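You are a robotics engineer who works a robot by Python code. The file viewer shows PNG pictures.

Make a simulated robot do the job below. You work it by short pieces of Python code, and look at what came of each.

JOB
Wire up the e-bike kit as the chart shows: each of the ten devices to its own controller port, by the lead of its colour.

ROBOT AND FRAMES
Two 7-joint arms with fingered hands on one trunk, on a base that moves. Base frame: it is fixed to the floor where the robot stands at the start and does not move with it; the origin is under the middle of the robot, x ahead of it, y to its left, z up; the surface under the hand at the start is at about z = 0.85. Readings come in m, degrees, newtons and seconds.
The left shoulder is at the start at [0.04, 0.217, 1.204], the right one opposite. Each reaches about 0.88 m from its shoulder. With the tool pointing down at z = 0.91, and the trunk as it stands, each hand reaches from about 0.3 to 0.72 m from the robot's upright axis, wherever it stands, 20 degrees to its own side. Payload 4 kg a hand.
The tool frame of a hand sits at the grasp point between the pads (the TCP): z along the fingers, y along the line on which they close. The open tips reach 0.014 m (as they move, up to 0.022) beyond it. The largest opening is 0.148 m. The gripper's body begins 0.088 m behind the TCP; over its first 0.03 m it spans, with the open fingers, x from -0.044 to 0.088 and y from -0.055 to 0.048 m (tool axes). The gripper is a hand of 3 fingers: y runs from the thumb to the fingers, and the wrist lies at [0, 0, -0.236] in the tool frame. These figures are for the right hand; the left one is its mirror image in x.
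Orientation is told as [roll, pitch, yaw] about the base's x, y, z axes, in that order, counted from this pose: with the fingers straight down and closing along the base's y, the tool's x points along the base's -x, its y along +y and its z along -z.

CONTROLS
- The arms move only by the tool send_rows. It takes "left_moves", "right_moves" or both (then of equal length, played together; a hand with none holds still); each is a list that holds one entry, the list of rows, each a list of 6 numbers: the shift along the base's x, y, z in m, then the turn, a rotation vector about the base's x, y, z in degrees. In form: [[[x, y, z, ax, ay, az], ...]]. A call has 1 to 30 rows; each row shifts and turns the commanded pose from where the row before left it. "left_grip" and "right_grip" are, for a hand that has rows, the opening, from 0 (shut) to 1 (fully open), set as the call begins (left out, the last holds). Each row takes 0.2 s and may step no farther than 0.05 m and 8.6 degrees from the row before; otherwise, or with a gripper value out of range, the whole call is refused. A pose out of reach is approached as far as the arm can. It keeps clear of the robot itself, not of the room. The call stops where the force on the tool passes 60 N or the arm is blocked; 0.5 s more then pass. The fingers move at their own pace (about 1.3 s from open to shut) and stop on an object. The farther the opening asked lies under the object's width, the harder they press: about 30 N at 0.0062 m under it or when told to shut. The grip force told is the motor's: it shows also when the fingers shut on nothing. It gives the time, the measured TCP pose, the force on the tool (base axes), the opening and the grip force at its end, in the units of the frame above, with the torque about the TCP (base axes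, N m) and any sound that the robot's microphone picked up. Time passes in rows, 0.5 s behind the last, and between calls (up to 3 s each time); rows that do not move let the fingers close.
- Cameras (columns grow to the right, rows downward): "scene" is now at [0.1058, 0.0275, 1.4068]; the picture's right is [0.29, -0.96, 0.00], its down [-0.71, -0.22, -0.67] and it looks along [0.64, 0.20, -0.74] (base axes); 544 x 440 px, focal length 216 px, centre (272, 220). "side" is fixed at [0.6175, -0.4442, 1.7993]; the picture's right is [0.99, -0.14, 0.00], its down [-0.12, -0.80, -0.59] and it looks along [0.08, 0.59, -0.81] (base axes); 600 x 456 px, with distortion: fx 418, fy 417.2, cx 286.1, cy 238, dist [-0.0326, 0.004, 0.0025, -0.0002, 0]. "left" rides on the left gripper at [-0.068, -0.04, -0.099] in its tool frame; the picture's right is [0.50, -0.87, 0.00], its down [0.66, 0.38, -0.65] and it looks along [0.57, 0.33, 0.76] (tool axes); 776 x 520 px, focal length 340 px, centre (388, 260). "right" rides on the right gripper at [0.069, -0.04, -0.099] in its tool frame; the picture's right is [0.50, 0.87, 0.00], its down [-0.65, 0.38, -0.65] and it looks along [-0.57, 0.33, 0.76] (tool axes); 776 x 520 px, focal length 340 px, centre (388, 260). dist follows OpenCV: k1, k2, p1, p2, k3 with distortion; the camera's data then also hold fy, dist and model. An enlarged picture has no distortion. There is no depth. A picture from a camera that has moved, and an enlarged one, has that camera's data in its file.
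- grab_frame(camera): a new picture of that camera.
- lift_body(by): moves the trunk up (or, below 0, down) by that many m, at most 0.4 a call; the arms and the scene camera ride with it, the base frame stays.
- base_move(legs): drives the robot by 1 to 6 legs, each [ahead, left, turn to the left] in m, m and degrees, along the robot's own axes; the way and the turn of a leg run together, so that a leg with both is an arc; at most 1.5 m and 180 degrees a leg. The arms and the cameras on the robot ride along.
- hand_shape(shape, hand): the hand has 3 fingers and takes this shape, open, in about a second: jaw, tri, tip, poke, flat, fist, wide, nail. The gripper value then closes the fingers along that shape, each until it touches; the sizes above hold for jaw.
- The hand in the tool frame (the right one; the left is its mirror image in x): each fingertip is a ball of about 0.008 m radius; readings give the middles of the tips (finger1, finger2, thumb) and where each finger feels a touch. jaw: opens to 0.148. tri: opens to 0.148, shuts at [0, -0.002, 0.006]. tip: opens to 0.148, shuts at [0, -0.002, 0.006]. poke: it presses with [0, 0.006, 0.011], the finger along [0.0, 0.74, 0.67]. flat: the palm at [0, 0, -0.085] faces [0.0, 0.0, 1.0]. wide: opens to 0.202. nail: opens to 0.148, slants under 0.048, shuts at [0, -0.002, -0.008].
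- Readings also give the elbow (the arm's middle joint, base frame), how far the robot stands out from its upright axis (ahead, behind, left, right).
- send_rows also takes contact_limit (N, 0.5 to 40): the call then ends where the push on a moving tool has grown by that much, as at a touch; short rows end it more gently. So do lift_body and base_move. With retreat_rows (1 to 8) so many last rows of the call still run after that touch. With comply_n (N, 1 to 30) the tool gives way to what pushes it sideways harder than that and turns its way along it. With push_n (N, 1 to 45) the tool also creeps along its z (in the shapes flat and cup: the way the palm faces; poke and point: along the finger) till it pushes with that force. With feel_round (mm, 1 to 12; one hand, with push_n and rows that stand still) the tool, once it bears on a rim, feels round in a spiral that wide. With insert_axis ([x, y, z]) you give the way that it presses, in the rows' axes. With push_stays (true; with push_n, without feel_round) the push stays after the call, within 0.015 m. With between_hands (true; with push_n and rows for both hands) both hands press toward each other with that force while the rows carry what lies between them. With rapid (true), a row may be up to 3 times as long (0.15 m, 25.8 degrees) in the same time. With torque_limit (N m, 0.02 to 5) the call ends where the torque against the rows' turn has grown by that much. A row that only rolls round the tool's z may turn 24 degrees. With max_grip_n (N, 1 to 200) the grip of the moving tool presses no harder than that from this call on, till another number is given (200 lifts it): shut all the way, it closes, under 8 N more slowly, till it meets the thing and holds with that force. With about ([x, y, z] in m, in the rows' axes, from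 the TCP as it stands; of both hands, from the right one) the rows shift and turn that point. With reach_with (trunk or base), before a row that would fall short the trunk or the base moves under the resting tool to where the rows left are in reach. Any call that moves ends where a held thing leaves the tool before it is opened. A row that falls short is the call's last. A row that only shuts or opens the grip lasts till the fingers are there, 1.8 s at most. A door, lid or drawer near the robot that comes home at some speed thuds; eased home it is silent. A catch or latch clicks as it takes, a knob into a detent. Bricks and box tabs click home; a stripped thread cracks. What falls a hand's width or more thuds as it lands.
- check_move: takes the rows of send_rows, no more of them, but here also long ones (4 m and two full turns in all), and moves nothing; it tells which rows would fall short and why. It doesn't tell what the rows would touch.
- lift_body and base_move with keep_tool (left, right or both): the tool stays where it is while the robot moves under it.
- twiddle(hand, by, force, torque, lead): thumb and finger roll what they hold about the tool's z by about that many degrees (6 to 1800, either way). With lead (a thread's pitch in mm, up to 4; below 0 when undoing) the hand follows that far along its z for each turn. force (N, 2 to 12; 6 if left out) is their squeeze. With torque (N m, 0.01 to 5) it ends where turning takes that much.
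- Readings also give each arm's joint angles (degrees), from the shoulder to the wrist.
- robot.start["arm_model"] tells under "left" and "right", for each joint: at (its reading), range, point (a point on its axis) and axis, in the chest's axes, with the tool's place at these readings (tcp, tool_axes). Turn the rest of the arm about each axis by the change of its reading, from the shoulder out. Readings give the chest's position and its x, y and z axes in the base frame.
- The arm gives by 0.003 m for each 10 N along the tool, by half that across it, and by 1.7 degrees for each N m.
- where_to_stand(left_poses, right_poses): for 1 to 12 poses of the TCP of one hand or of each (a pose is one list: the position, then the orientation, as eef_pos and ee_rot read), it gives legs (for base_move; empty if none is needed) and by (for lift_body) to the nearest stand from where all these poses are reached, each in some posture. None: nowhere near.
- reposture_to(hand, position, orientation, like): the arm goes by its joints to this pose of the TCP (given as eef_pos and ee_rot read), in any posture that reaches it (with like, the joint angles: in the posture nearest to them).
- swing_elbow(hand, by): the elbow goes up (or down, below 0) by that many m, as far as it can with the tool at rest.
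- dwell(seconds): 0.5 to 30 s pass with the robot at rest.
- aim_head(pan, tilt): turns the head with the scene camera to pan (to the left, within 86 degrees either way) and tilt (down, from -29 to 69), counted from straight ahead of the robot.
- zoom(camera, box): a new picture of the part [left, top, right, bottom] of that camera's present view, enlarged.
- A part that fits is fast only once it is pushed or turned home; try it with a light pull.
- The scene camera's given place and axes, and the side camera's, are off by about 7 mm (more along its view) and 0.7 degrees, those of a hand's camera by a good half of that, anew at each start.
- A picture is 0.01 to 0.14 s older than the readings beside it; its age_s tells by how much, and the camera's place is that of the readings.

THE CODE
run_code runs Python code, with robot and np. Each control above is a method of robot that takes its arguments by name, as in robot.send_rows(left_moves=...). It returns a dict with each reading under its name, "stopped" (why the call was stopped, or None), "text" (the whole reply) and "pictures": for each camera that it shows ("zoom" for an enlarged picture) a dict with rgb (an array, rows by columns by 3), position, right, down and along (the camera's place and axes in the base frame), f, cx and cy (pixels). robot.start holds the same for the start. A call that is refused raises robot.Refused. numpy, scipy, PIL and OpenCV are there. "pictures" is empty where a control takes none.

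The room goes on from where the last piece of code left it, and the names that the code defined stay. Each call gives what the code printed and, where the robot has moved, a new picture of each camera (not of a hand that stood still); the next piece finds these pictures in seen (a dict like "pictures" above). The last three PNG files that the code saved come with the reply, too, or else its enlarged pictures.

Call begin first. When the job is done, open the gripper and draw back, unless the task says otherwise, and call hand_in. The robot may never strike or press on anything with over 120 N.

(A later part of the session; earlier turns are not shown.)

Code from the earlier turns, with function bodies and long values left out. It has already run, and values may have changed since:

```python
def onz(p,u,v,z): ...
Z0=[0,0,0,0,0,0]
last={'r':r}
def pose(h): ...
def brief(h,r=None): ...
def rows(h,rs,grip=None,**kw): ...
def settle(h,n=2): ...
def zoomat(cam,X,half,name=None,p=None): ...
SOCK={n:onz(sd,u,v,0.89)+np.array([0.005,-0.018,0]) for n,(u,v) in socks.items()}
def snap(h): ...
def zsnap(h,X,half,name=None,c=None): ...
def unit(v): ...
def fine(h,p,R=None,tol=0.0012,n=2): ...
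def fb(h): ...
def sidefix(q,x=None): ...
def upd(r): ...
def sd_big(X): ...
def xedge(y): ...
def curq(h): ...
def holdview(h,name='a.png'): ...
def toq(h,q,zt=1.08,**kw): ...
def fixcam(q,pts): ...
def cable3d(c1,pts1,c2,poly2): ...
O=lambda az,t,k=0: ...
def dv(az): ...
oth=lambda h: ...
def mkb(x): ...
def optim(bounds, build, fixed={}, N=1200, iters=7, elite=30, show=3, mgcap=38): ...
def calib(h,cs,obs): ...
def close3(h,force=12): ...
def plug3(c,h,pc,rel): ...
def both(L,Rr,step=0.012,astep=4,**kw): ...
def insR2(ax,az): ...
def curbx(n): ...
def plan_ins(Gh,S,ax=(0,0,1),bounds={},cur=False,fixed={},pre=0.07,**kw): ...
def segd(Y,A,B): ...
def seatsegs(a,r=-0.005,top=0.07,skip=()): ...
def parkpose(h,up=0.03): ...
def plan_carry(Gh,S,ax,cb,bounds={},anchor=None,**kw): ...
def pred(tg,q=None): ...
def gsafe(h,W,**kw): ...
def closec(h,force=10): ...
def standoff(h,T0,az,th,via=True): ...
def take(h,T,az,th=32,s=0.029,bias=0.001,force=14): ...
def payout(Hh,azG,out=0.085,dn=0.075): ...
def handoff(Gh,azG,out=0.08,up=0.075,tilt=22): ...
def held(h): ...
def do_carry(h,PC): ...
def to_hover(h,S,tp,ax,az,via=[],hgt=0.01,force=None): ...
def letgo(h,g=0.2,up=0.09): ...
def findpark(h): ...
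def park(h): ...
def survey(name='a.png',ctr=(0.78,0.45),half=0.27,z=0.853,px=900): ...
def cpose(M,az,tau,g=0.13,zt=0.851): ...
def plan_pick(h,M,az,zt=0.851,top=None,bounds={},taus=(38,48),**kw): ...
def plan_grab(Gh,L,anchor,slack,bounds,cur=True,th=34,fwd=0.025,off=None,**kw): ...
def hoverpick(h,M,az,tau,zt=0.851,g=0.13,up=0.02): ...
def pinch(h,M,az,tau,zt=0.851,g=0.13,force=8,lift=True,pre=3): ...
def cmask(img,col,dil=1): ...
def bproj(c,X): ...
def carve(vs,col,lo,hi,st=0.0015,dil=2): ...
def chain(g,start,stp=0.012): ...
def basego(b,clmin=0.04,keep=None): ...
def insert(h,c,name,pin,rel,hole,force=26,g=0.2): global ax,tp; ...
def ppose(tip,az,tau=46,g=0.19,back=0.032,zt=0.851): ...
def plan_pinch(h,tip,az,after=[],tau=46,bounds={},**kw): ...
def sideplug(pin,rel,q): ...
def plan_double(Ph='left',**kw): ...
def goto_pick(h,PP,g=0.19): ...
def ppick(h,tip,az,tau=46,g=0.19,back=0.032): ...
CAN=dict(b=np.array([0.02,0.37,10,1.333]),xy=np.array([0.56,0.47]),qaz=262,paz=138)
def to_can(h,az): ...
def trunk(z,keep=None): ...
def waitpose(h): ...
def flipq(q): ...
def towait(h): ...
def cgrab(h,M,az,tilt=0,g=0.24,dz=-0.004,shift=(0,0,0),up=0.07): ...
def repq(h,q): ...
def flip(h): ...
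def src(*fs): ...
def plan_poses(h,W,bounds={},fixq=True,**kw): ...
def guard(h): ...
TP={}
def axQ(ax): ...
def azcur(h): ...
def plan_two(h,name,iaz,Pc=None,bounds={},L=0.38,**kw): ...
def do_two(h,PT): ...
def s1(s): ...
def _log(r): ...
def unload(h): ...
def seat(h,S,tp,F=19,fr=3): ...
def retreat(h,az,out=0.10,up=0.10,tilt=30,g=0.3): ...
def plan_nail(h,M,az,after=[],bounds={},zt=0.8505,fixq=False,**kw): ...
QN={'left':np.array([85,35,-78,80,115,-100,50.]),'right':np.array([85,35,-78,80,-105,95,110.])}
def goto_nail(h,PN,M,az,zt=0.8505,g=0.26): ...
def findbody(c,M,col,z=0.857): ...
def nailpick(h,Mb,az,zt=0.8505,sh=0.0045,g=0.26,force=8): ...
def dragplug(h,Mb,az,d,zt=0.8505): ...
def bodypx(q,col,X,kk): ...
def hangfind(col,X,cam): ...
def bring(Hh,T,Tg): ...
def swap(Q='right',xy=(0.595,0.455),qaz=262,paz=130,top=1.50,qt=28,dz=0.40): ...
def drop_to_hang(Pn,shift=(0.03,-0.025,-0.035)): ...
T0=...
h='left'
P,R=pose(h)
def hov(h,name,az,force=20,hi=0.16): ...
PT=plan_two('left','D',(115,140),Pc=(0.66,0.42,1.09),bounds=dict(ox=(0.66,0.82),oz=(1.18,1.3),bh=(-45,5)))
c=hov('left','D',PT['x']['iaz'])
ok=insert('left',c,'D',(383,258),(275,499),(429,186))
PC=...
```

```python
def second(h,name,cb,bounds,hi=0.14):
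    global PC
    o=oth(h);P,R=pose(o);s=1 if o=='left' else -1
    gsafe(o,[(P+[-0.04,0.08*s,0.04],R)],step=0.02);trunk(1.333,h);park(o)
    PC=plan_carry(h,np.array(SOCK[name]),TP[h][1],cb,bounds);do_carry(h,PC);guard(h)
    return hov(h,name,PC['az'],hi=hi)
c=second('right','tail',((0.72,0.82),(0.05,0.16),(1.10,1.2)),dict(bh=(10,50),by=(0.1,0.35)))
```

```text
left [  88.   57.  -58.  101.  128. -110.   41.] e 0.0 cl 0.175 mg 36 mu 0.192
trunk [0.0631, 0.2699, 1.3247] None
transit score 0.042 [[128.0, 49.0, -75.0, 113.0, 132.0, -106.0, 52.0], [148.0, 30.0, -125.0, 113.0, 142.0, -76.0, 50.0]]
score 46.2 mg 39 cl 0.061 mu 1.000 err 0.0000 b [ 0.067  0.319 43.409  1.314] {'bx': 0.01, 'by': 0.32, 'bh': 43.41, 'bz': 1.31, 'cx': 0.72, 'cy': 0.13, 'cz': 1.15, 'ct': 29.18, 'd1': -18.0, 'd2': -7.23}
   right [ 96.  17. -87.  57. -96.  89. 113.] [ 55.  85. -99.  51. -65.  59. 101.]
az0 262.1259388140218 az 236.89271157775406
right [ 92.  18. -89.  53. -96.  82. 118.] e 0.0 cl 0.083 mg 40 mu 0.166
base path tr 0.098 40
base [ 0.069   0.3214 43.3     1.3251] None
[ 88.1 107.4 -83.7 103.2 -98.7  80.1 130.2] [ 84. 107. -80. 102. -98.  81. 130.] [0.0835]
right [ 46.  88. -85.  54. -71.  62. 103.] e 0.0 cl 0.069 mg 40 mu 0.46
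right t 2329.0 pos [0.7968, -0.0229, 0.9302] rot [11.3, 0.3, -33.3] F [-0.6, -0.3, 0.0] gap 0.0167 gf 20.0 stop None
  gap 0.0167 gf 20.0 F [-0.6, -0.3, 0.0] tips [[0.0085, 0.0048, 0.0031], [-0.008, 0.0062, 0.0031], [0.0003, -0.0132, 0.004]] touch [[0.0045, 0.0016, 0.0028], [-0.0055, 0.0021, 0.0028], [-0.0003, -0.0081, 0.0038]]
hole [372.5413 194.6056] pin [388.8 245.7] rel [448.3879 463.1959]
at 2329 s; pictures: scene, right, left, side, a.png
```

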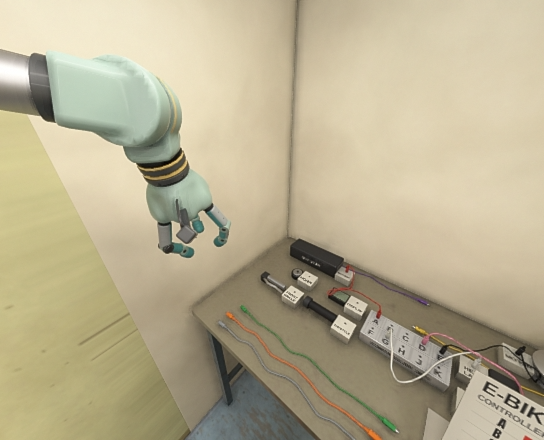

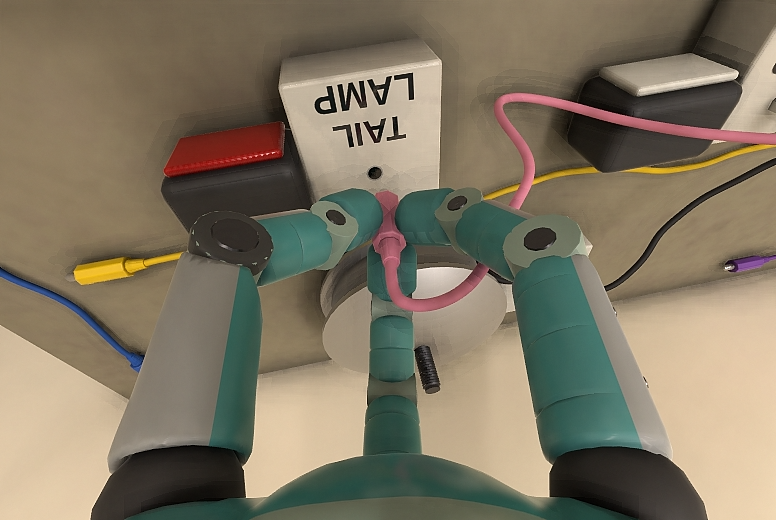

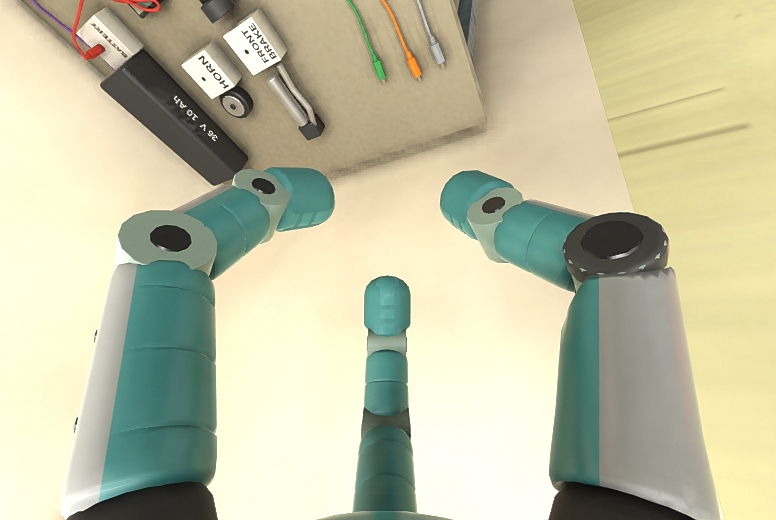

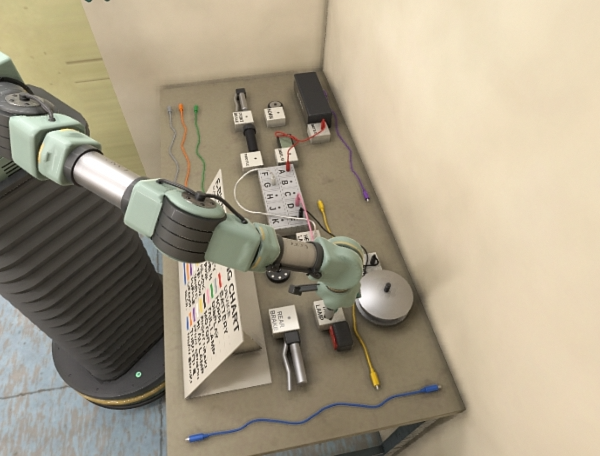

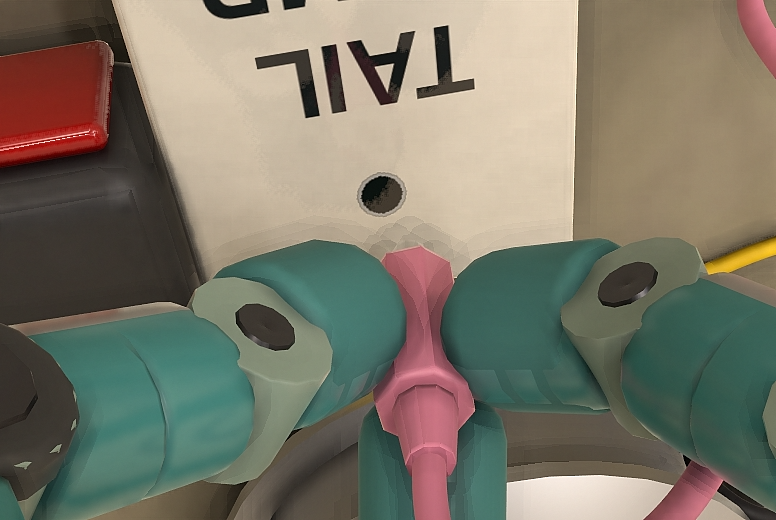

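```python
ok=insert('right',c,'tail',(410,259),(429,462),(381,193))
if ok: retreat('right',237,0.04,0.17,tilt=20)
```

```text
tp [-0.0002 -0.0026  0.0357] ax [-0.0074 -0.0584  0.9983] theta 3.4 grip from tip 0.0326 [0.  0.7 1.  0.1]
hole px [381 193] vs map [-0.0001  0.0013  0.    ] tip-hole [0.0052 0.0027 0.0085] tilt [-6.5  4.5  0. ]
stop stopped in row 11 (right hand): the force on the tool changed by as mu tip rel [-0.0006  0.001  -0.0048] F [0.14, -0.26, 0.15]
  gap 0.0167 gf 26.6 F [0.3, 0.0, -0.4] tips [[0.0085, 0.0048, 0.0031], [-0.0093, 0.005, 0.0031], [0.0003, -0.0132, 0.004]] touch [[0.0051, 0.0021, 0.0027], [-0.0049, 0.0031, 0.0029], [0.0006, -0.0083, 0.0041]]
   HEARD snap
push 19 tip rel [-0.0012  0.002  -0.0149] [3.5, -0.1, 14.2]
  gap 0.0173 gf 25.9 F [2.4, -0.5, 1.5] tips [[0.0085, 0.0048, 0.0031], [-0.0091, 0.006, 0.0029], [0.0006, -0.0121, 0.0047]] touch [[0.0051, 0.0023, 0.0026], [-0.0052, 0.0036, 0.0038], [-0.0008, -0.0082, 0.0036]]
right t 2344.1 pos [0.7945, -0.0215, 0.9986] rot [3.6, 0.6, -33.1] F [0.1, 0.7, -0.6] gap 0.0299 gf 0.1 stop None
tail SEATED
right [ 64. 106. -65.  65. -97.  97.  97.] e 0.0 cl 0.097 mg 41 mu 0.464
right t 2352.0 pos [0.7719, -0.0557, 1.167] rot [19.8, 0.1, -32.9] F [-0.2, 0.5, 0.1] gap 0.0441 gf 0.2 stop None
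at 2352 s; pictures: scene, right, side
```

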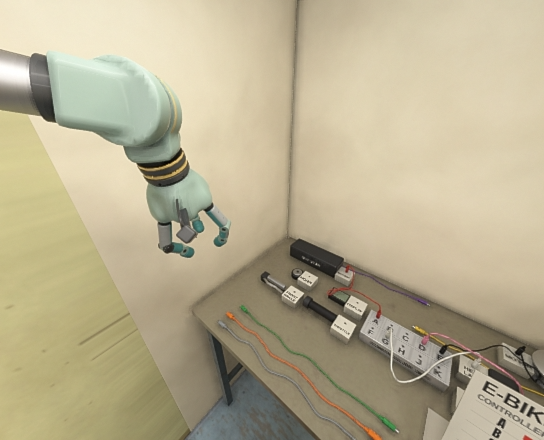

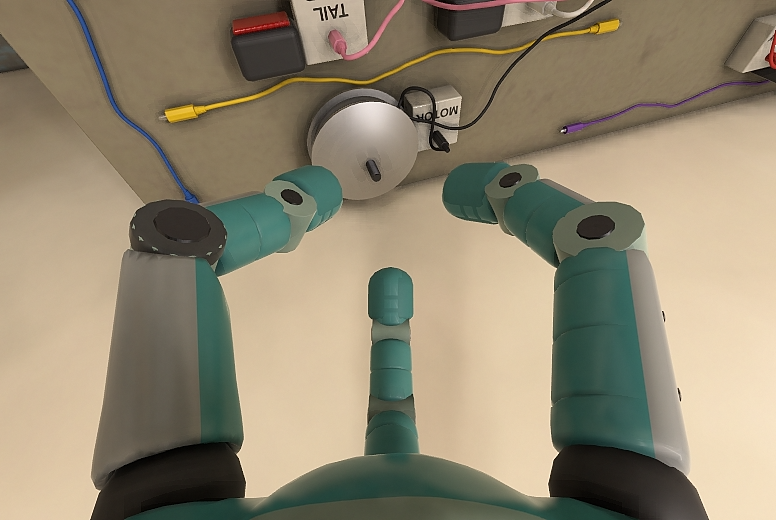

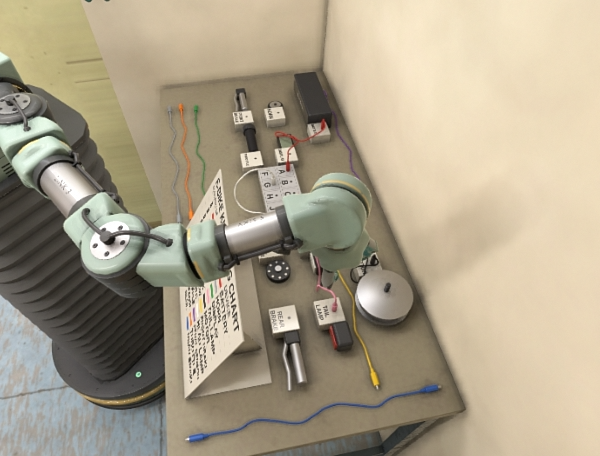

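```python
park('right')
M=np.array([0.481,0.835]);M2=np.array([0.54,0.80])
def plan_front(M,M2,**kw):
    R=O(180,0);h='left';z=0.8505
    W=[(np.r_[M,z+0.2],R),(np.r_[M,z+0.1],R),(np.r_[M,z+0.025],R),(np.r_[M2,z+0.025],R),(np.r_[M2,z+0.12],R),(np.r_[M2,z],R),(np.array([0.56,0.76,1.05]),O(175,5)),(np.array([0.58,0.69,1.2]),O(165,15)),(np.array([0.59,0.62,1.36]),O(150,28)),(np.array([0.6,0.53,1.5]),O(135,38))]
    def build(x):
        b=mkb(x);return [dict(b=b,allow=0.02*(p[2]<0.93),**{h:(p,R_)}) for p,R_ in W],-0.01*np.abs(b[:,2])
    return optim(dict(bx=(0,0.28),by=(0.25,0.6),bh=(-45,20),bz=(1.25,1.333)),build,fixed={h:QN[h]},N=600,iters=6)
PN=plan_front(M,M2)
```

```text
transit score 0.05 [[115.0, 58.0, -104.0, 97.0, -93.0, 99.0, 41.0], [148.0, 30.0, -125.0, 113.0, -38.0, 76.0, -60.0]]
score 40.1 mg 33 cl 0.047 mu 1.000 err 0.0000 b [ -0.129   0.413 -27.725   1.31 ] {'bx': 0.2, 'by': 0.41, 'bh': -27.72, 'bz': 1.31}
   left [  78.   90.  -83.   79.  123. -103.   50.] [ 123.   44.  -65.   45.  131. -131.   35.]
at 2358 s; pictures: scene, right, side
```

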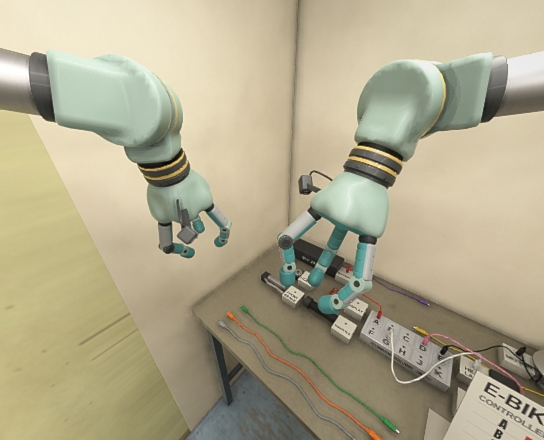

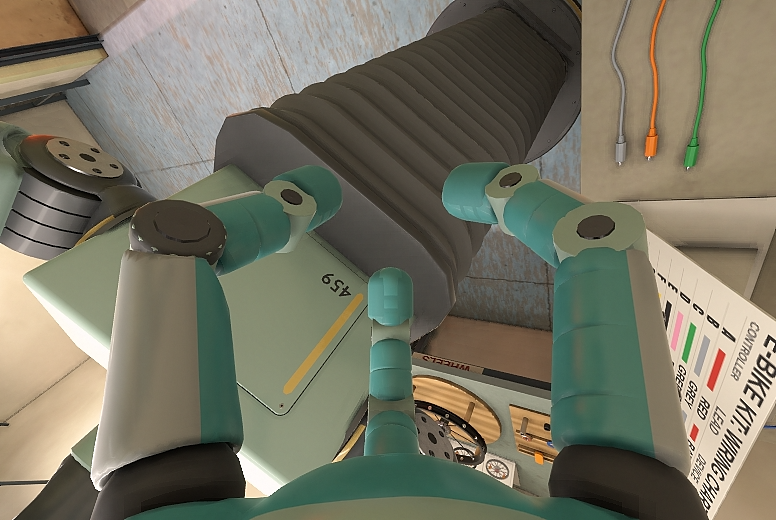

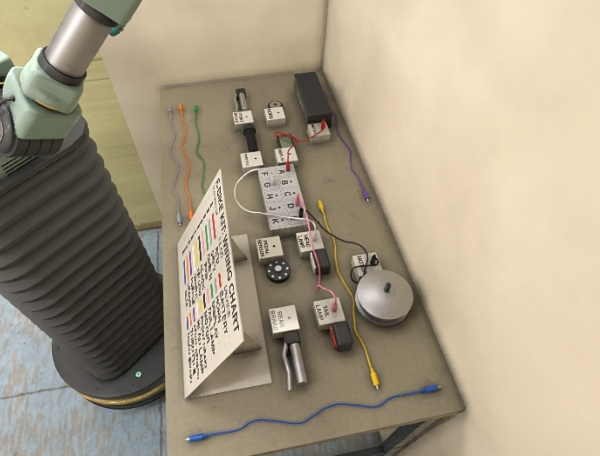

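```python
cR=snap('right')
for p in [(105,55),(0,128),(90,35),(140,10),(200,5),(120,120)]: print(p,onz(cR,*p,0.0))
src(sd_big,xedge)
```

```text
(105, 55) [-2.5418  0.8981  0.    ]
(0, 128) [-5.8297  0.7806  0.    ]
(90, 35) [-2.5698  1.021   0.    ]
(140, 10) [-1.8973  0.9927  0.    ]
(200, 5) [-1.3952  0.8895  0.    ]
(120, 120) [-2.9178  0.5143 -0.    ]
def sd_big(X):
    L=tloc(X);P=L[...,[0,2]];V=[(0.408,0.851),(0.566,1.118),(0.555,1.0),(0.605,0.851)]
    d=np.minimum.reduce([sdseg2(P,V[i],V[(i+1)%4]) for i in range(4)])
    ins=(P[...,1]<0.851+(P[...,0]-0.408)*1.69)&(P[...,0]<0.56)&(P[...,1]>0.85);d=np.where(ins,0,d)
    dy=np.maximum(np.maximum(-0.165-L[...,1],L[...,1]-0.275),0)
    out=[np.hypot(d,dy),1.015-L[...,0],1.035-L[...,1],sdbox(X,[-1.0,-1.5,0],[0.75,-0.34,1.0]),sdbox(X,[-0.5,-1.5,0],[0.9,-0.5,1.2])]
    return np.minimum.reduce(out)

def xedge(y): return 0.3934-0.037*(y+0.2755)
at 2358 s; pictures: none, as the robot has not moved
```

```python
h='left'
def goto_nail(h,PN,M,az,zt=0.8505,g=0.26):
    s=PN['steps'];trunk(1.333);basego(s[0]['b'])
    if last['r'][h+'_shape']!='nail': upd(robot.hand_shape(shape='nail',hand=h))
    rows(h,[Z0]*2,grip=g);toq(h,s[0]['q'+h]);trunk(s[0]['b'][3],h)
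    R=O(az,0);P=np.r_[M[:2],zt+0.045]-dv(az)*0.0047
    r=gsafe(h,[s[0][h],(P,R)],step=0.015,grip=g,contact_limit=2.5);fine(h,P,R);brief(h)
    return zsnap(h,np.r_[M[:2],zt+0.006],130,None)
def relook(h,M,az,col,g=0.26):
    upd(robot.hand_shape(shape='nail',hand=h));R=O(az,0);rows(h,[Z0]*4,grip=g)
    gsafe(h,[(np.r_[M[:2],0.8955],R)],step=0.012,contact_limit=2.5);c=zsnap(h,np.r_[M[:2],0.857],130,None);return findbody(c,M,col)
c=goto_nail(h,PN,M,180);Mb,aa=findbody(c,M,'green')
assert np.linalg.norm(Mb-M)<0.015 and abs(aa-90)<15
P,R=pose(h);gsafe(h,[(P+[0,0,0.06],R)],step=0.015)
d=M2-Mb;dragplug(h,Mb+[0,0.001],aa+90,d)
Mb,aa=relook(h,M2,180,'green')
```

```text
base path tr 0.07 99
base [ -0.1213   0.4095 -28.4      1.3269] None
transit score 0.054 [[72.0, 90.0, -74.0, 80.0, 124.0, -106.0, 51.0]]
trunk [-0.1203, 0.4132, 1.3113] None
left [ 53.  83. -85.  70. 116. -70.  33.] e 0.0 cl 0.046 mg 41 mu 0.389
left t 2381.8 pos [0.4857, 0.8353, 0.8946] rot [0.3, 0.2, -90.2] F [-0.9, -0.9, 0.3] gap 0.0383 gf 0.1 stop None
body [0.4809 0.8397] axis az 85.7 len 0.0351 wid 0.0128
left [ 64.  87. -87.  76. 117. -79.  39.] e 0.0 cl 0.06 mg 47 mu 0.391
left [ 56.  83. -89.  70. 117. -68.  27.] e 0.0 cl 0.068 mg 47 mu 0.389
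STOP stopped in row 14 (left hand): the force on the tool changed by as much as was asked; the commanded pose now lies on the row's line, as far along as the tool got
touch dz [ 0.0009 -0.0008 -0.0025]
  gap 0.0034 gf 0.0 F [0.1, -0.4, 1.0] tips [[-0.0084, 0.0053, 0.0056], [0.0084, 0.005, 0.0059], [0.0005, -0.0091, 0.0054]] touch [[-0.01, -0.0004, 0.0144], None, [0.0, -0.0075, 0.0128]]
left t 2403.5 pos [0.5442, 0.801, 0.875] rot [0.1, 0.0, -94.5] F [-0.2, 0.2, -0.1] gap 0.0014 gf 0.0 stop None
left [ 66.  77. -82.  63. 118. -89.  35.] e 0.0 cl 0.104 mg 45 mu 0.372
left [ 57.  73. -82.  57. 117. -78.  33.] e 0.0 cl 0.112 mg 45 mu 0.372
body [0.5279 0.8141] axis az 61.4 len 0.0144 wid 0.0119
at 2413 s; pictures: scene, right, left, side, a.png
```

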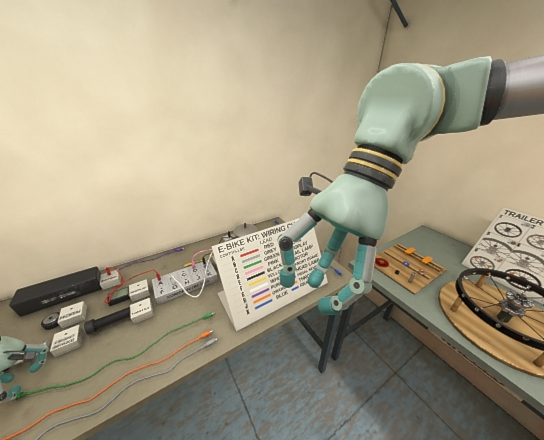

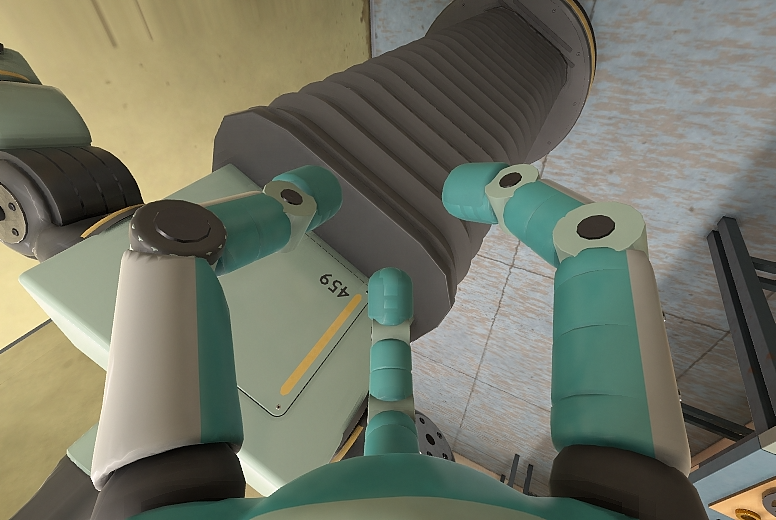

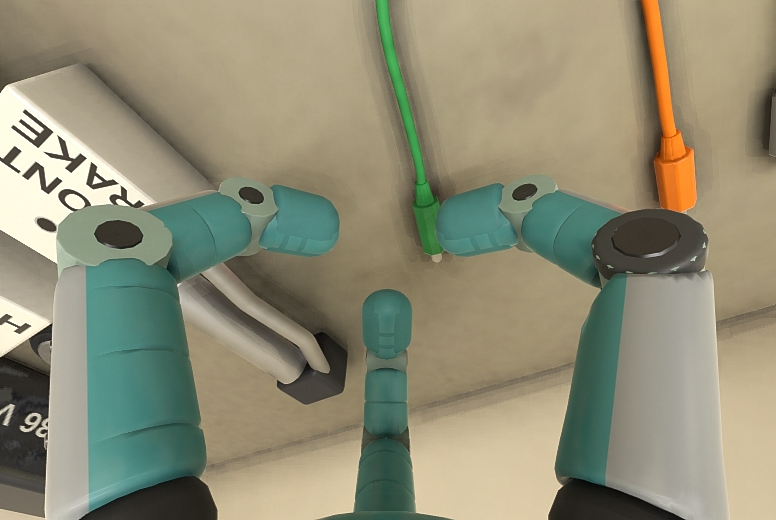

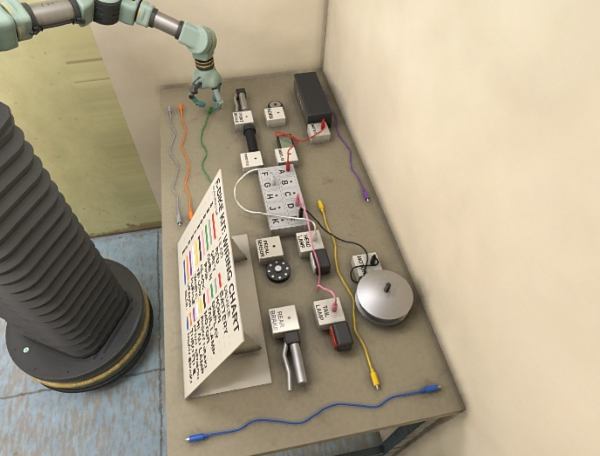

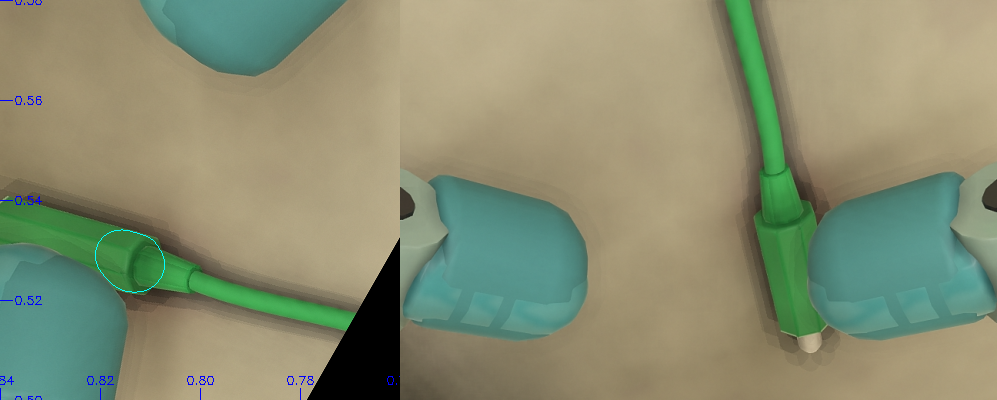

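```python
def recenter(h,M,az,col):
    R=O(az,0);P=np.r_[M[:2],0.8955]-dv(az)*0.003;gsafe(h,[(P,R)],step=0.012,contact_limit=2.5);c=zsnap(h,np.r_[M[:2],0.857],130,None);return findbody(c,M,col)
Mb,aa=recenter(h,np.array([0.531,0.829]),165,'green')
assert abs(aa-75)<10
ok=nailpick(h,Mb+dv(aa)[:2]*0.0022,aa+90,force=7);guard(h)
def lift_front(h,T):
    trunk(1.333,h)
    r=gsafe(h,[(np.array([0.54,0.78,1.05]),O(165,5)),(np.array([0.56,0.70,1.2]),O(160,15)),(np.array([0.57,0.62,1.36]),O(150,28)),(np.array([0.58,0.54,1.49]),O(138,36))],step=0.015,contact_limit=2);fb(h);guard(h)
lift_front(h,None)
```

```text
left [ 54.  74. -78.  54. 118. -78.  13.] e 0.0 cl 0.112 mg 42 mu 0.373
body [0.5307 0.8251] axis az 73.7 len 0.0344 wid 0.0127
left [ 56.  73. -83.  53. 119. -76.  11.] e 0.0 cl 0.108 mg 41 mu 0.373
left t 2419.5 pos [0.5358, 0.8249, 0.8536] rot [-0.1, 0.0, -106.4] F [-0.9, 0.0, -0.1] gap 0.0385 gf 0.1 stop None
left t 2421.7 pos [0.5349, 0.8255, 0.8498] rot [0.0, 0.0, -106.3] F [-0.5, 0.0, 3.3] gap 0.0388 gf 0.0 stop None
  gap 0.0166 gf 5.3 F [0.0, 1.1, 1.4] tips [[-0.0112, 0.0071, -0.0106], [0.0114, 0.0073, -0.0084], [-0.0005, -0.0181, -0.0088]] touch [[-0.0108, 0.001, -0.0086], [0.0112, 0.0017, -0.0087], [-0.0002, -0.0141, -0.0064]]
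  gap 0.0144 gf 7.1 F [-0.4, -0.1, -0.4] tips [[-0.0077, 0.0077, -0.01], [0.0081, 0.0068, -0.0101], [0.0, -0.0168, -0.0089]] touch [[-0.0084, 0.0012, -0.0076], [0.0079, 0.0009, -0.0081], [0.0002, -0.0118, -0.0089]]
trunk [-0.1217, 0.4125, 1.3307] None
left [ 127.   55.  -79.   64.  137. -125.   43.] e 0.0 cl 0.078 mg 27 mu 0.334
  gap 0.013 gf 6.9 F [-0.5, 0.3, -0.5] tips [[-0.0077, 0.0077, -0.01], [0.0063, 0.0072, -0.0102], [0.0, -0.0168, -0.0089]] touch [[-0.0058, 0.0011, -0.0052], [0.0059, 0.0013, -0.0081], [0.0001, -0.012, -0.0079]]
at 2456 s; pictures: scene, right, left, side, a.png
```

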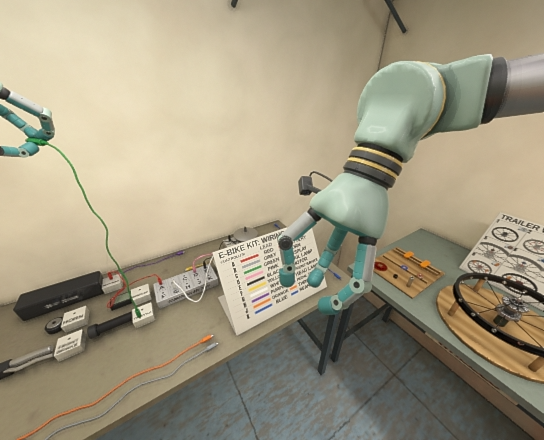

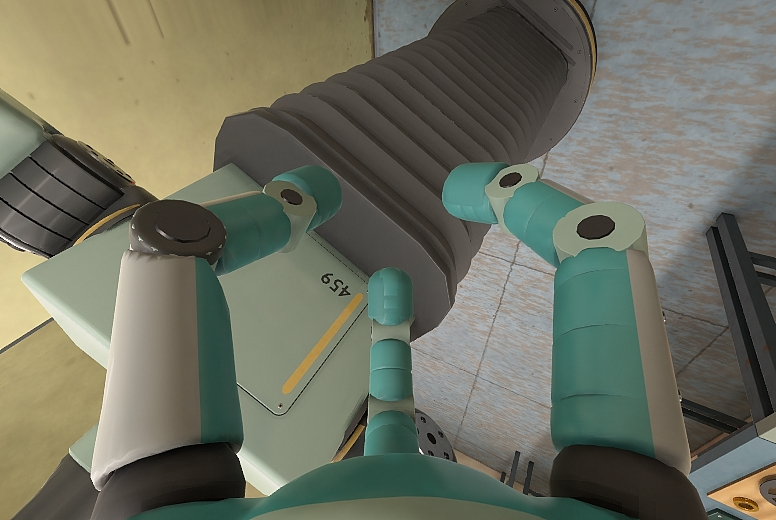

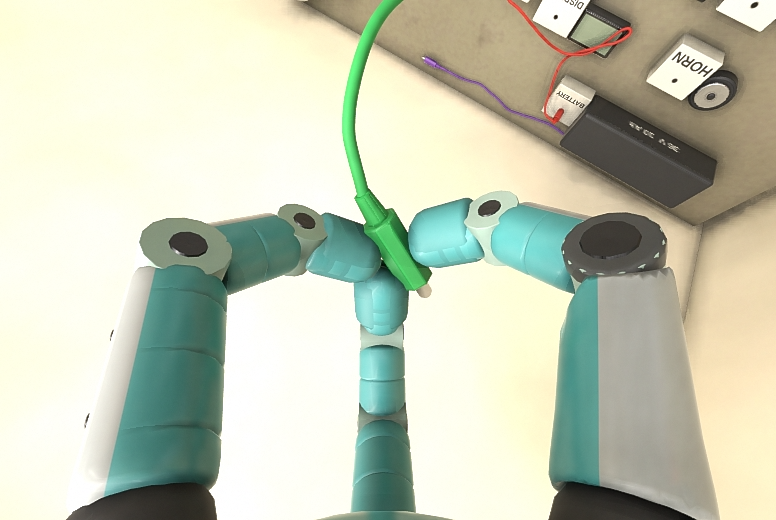

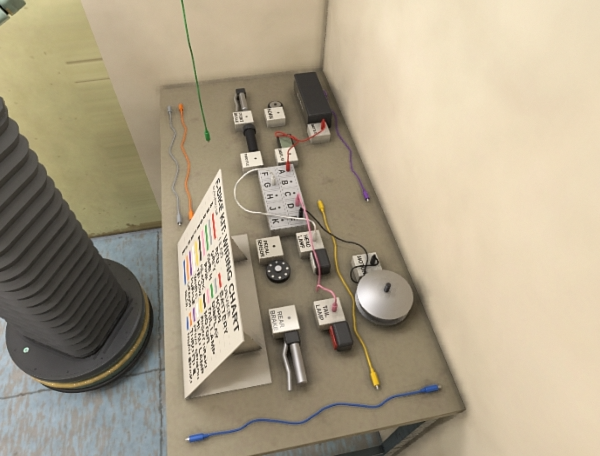

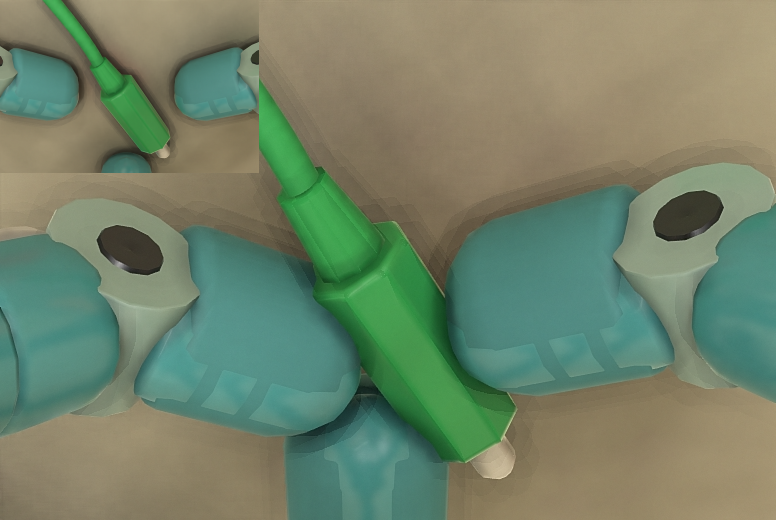

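```python
def at_can(h,col,Xg=(0.57,0.46,1.0)):
    o=oth(h);basego(CAN['b'],keep=h);guard(h);gsafe(h,[(np.array([0.635,0.50,1.50]),O(132,38))],step=0.012);towait(o);fb(h)
    T0=hangfind(col,Xg,o);T0=bring(h,T0,[0.598,0.468,0.99]);guard(h);return T0
T0=at_can('left','green',(0.59,0.46,1.0))
c=standoff('right',T0,262,33,via=False);fb('left')
```

```text
base path tr 0.1 5
base [0.0628 0.374  3.9    1.3369] None
left [ 115.   25.  -63.   69.  139. -116.   40.] e 0.0 cl 0.166 mg 23 mu 0.159
transit score 0.032 [[85.0, 44.0, -79.0, 106.0, -105.0, 81.0, 139.0]]
   HEARD thud, thud
Traceback (most recent call last):
  File "code259", line 4, in <module>
    T0=at_can('left','green',(0.59,0.46,1.0))
  File "code259", line 2, in at_can
    o=oth(h);basego(CAN['b'],keep=h);guard(h);gsafe(h,[(np.array([0.635,0.50,1.50]),O(132,38))],step=0.012);towait(o);fb(h)
                                                                                                            ~~~~~~^^^
  File "code196", line 5, in towait
    qq=min(c_,key=lambda x:np.abs(x-curq(h))[4:6].sum());transit(h,qq);rows(h,[Z0]*2,grip=0.42)
                                                         ~~~~~~~^^^^^^
  File "code76", line 31, in transit
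    if r['stopped']: raise Exception(r['stopped'])
                     ^^^^^^^^^^^^^^^^^^^^^^^^^^^^^
Exception: stopped (left hand): the held thing left the tool; the commanded pose is now the measured one
at 2476 s; pictures: scene, right, left, side
```

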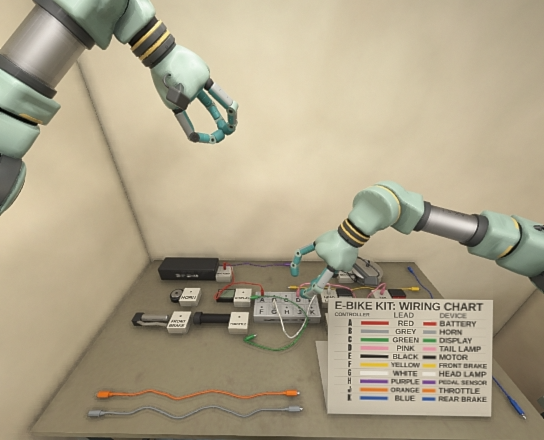

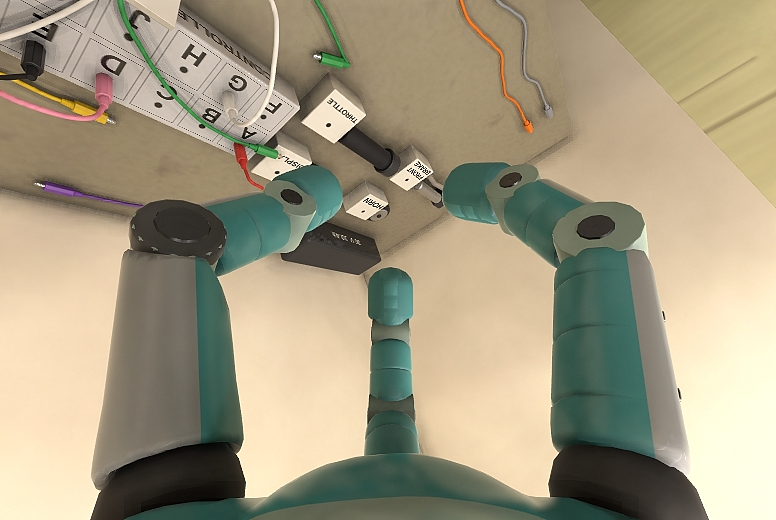

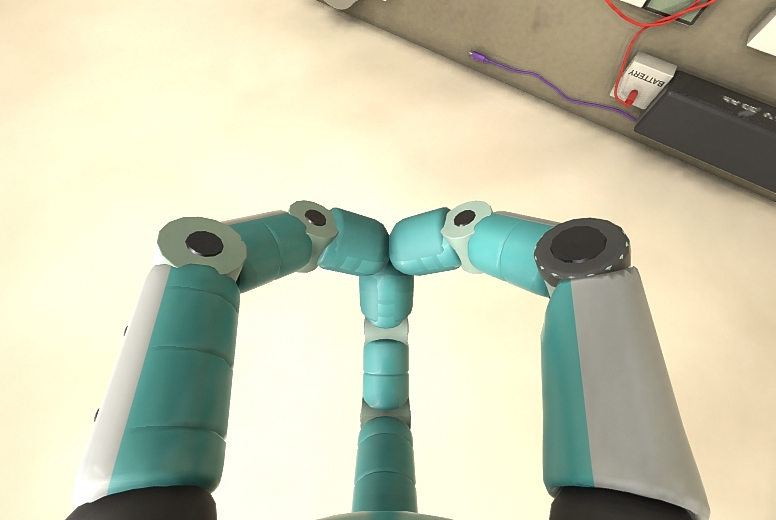

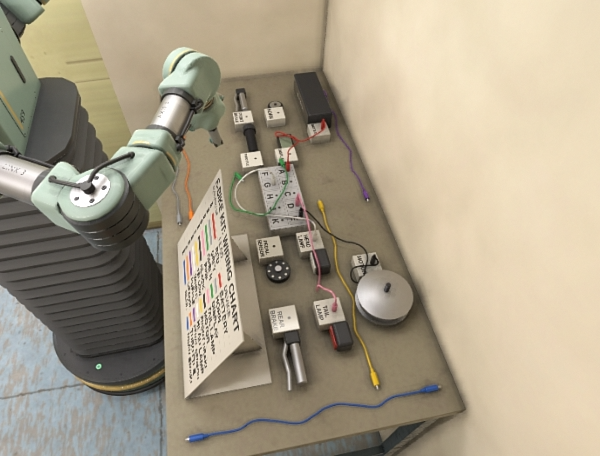

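```python
print(pose('right')[0],curq('right'));fb('right')
qs=sidefix(zoomat('side',np.array([0.68,0.42,0.9]),70,'a.png'));qh=zoomat('scene',np.array([0.68,0.42,0.9]),50,'b.png');cR=zsnap('right',np.array([0.68,0.42,0.9]),200,'c.png')
```

```text
[0.5505 0.3207 1.1882] [ 94.3  43.  -84.8 107.9 -95.9  80.6 111.9]
  gap 0.0442 gf 0.0 F [0.2, 0.0, -0.9] tips [[0.0252, 0.0156, 0.0061], [-0.0261, 0.0154, 0.0059], [0.0001, -0.0294, 0.0056]] touch None
at 2477 s; pictures: a.png, b.png, c.png
```

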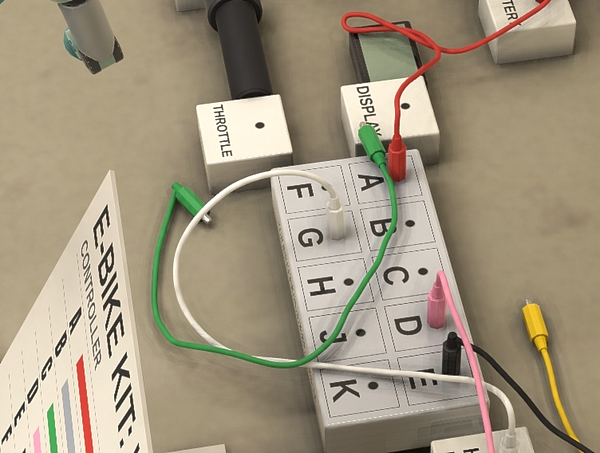

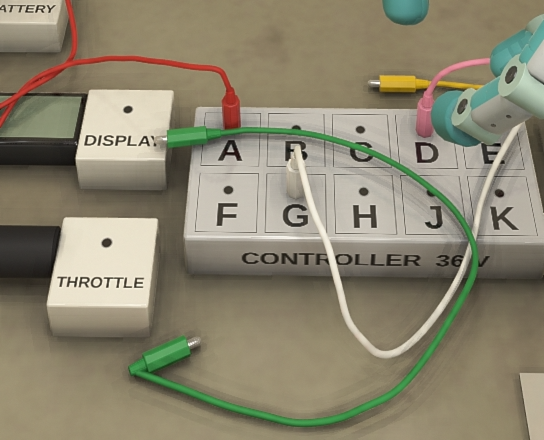

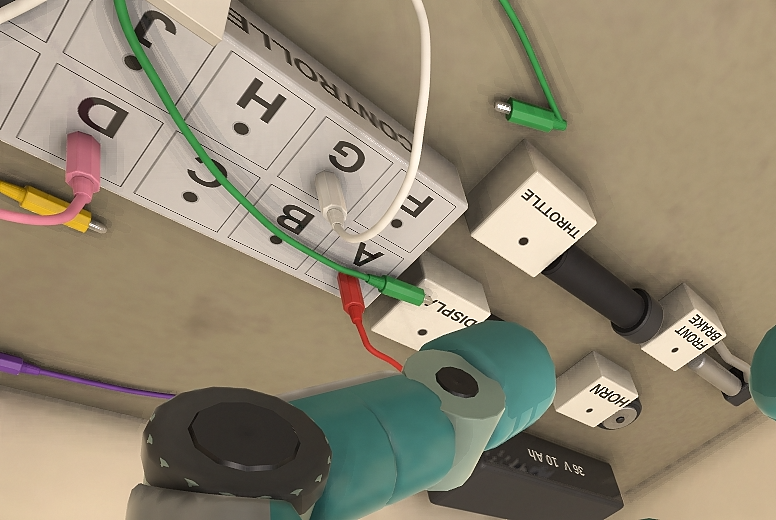

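```python
qh2=fixcam(qh,[('F',228,190),('H',363,192),('C',360,129),('K',499,193),('display',128,110),('throttle',107,243)])
pg=[(133,371),(200,398),(260,416),(310,423),(360,412),(400,388),(440,335),(468,280),(474,240),(445,195),(400,163),(340,141),(280,130),(225,132)]
sg=[(176,187),(165,230),(156,280),(157,320),(175,340),(215,350),(260,363),(300,365),(330,340),(355,295),(380,250),(394,215),(385,170)]
Xg=cable3d(qh2,pg,qs,sg)
pw=[(300,160),(315,215),(335,285),(355,335),(385,355),(420,338),(455,300),(480,230),(500,165)]
sw=[(333,195),(320,177),(290,172),(250,178),(210,205),(183,245),(177,285),(195,325),(230,352),(300,363),(400,373),(480,382)]
print();Xw=cable3d(qh2,pw,qs,sw)
print(onz(cR,504,107,0.857),onz(cR,563,125,0.857),onz(qh2,194,343,0.857),onz(qh2,133,371,0.857))
```

```text
fixcam [-0.0066 -0.0022  0.0074  0.0022  0.0039 -0.0134] 0.6
(133, 371) [0.5962 0.4966 0.8576] [0.0002, 0.0002]
(200, 398) [0.5838 0.4536 0.8534] [0.0001, 0.0001]
(260, 416) [0.5757 0.4165 0.8524] [0.0, 0.0]
(310, 423) [0.5733 0.3862 0.8518] [0.0001, 0.0001]
(360, 412) [0.5826 0.3565 0.8505] [0.0004, 0.0004]
(400, 388) [0.584  0.3336 0.8757] [0.0006, 0.0006]
(440, 335) [0.6072 0.3092 0.8923] [0.0, 0.0]
(468, 280) [0.6428 0.2895 0.8944] [0.0001, 0.0001]
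(474, 240) [0.5881 0.3    1.0103] [0.0001, 0.0001]
(445, 195) [0.693  0.3015 0.9094] [0.0001, 0.0001]
(400, 163) [0.7126 0.3308 0.9148] [0.0, 0.0]
(340, 141) [0.7335 0.3711 0.9089] [0.0001, 0.0001]
(280, 130) [0.7458 0.4134 0.9029] [0.0001, 0.0001]
(225, 132) [0.7472 0.4525 0.8965] [0.0004, 0.0004]

(300, 160) [0.6761 0.3969 0.9592] [0.0001, 0.0001]
(315, 215) [0.6359 0.3863 0.9603] [0.0001, 0.0001]
(335, 285) [0.6056 0.3734 0.9386] [0.0002, 0.0002]
(355, 335) [0.5927 0.3611 0.9116] [0.0001, 0.0001]
(385, 355) [0.6102 0.3411 0.8639] [0.0, 0.0]
(420, 338) [0.5992 0.3224 0.902 ] [0.0005, 0.0005]
(455, 300) [0.6282 0.2988 0.8955] [0.0, 0.0]
(480, 230) [0.5987 0.2953 1.0044] [0.0001, 0.0001]
(500, 165) [0.7237 0.2619 0.9034] [0.0001, 0.0001]
[0.6146 0.4608 0.857 ] [0.5962 0.4963 0.857 ] [0.6161 0.461  0.857 ] [0.5964 0.4966 0.857 ]
at 2477 s; pictures: none, as the robot has not moved
```

```python
gsafe('right',[(np.array([0.545,0.22,1.24]),O(258,31))],step=0.02,grip=0.42)
def dragplug(h,Mb,az,d,rot=0,paz=None,zt=0.8505,hi=0.1):
    paz=az if paz is None else paz
    R=O(az,0);upd(robot.hand_shape(shape='jaw',hand=h));rows(h,[Z0]*6,grip=0.02,max_grip_n=5)
    Pc=np.r_[Mb[:2],zt+0.013+0.014]-dv(paz)*0.002
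    gsafe(h,[(Pc+[0,0,hi],R)],step=0.025,astep=6);gsafe(h,[(Pc+[0,0,0.015],R)],step=0.008,contact_limit=2.5);fine(h,Pc+[0,0,0.015],R,tol=0.0007)
    r=rows(h,[[0,0,-0.0015,0,0,0]]*15,contact_limit=1.8);settle(h,1);print('touch dz',pose(h)[0]-Pc);fb(h)
    n=int(np.ceil(max(np.linalg.norm(d)/0.004,abs(rot)/3.5)));r=rows(h,[[float(d[0]/n),float(d[1]/n),0,0,0,float(rot/n)]]*n+[Z0],push_n=2);brief(h)
    P,R=pose(h);gsafe(h,[(P+[0,0,0.09],R)],step=0.012)
h='left';gsafe(h,[(np.array([0.63,0.49,1.2]),O(115,15))],step=0.03)
A=np.array([0.6153,0.461]);B=np.array([0.5963,0.4965]);Mb=B+unit(A-B)*0.0245
dragplug(h,Mb,88,np.array([0.56,0.505])-Mb,rot=77,paz=208)
M=np.array([0.56,0.505]);Mb,aa=relook(h,M,165,'green')
```

```text
right [ 98.  57. -81. 112. -96.  88. 136.] e 0.0 cl 0.08 mg 32 mu 0.251
left [  93.   26.  -78.   84.  129. -107.   24.] e 0.0 cl 0.186 mg 25 mu 0.214
left [  73.   16.  -84.   76.  107. -105.   -3.] e 0.0 cl 0.149 mg 39 mu 0.172
left [  61.   13.  -77.   67.   93. -102.  -12.] e 0.0 cl 0.083 mg 36 mu 0.18
STOP stopped in row 13 (left hand): the force on the tool changed by as much as was asked; the commanded pose now lies on the row's line, as far along as the tool got
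touch dz [ 0.0008 -0.0007  0.0013]
  gap 0.0031 gf 0.1 F [-0.5, -0.5, 0.2] tips [[-0.0077, 0.0045, 0.0064], [0.0085, 0.0044, 0.0069], [-0.0005, -0.0098, 0.0065]] touch None
left t 2507.1 pos [0.5611, 0.5067, 0.8672] rot [0.0, 0.0, -105.3] F [0.6, -0.2, 0.9] gap 0.0027 gf 0.0 stop None
left [  67.   24.  -81.   91.  104. -109.   81.] e 0.0 cl 0.117 mg 46 mu 0.196
left [  60.   22.  -80.   85.   95. -103.   75.] e 0.0 cl 0.102 mg 45 mu 0.202
Traceback (most recent call last):
  File "code262", line 13, in <module>
    M=np.array([0.56,0.505]);Mb,aa=relook(h,M,165,'green')
                                   ~~~~~~^^^^^^^^^^^^^^^^^
  File "code257", line 11, in relook
    gsafe(h,[(np.r_[M[:2],0.8955],R)],step=0.012,contact_limit=2.5);c=zsnap(h,np.r_[M[:2],0.857],130,None);return findbody(c,M,col)
                                                                                                                  ~~~~~~~~^^^^^^^^^
  File "code240", line 11, in findbody
    if len(u)<2000: Image.fromarray(np.hstack([im,np.dstack([m*255]*3)])).save('a.png');raise Exception('no body')
                                                                                        ^^^^^^^^^^^^^^^^^^^^^^^^^^
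Exception: no body
at 2516 s; pictures: scene, right, left, side, a.png
```

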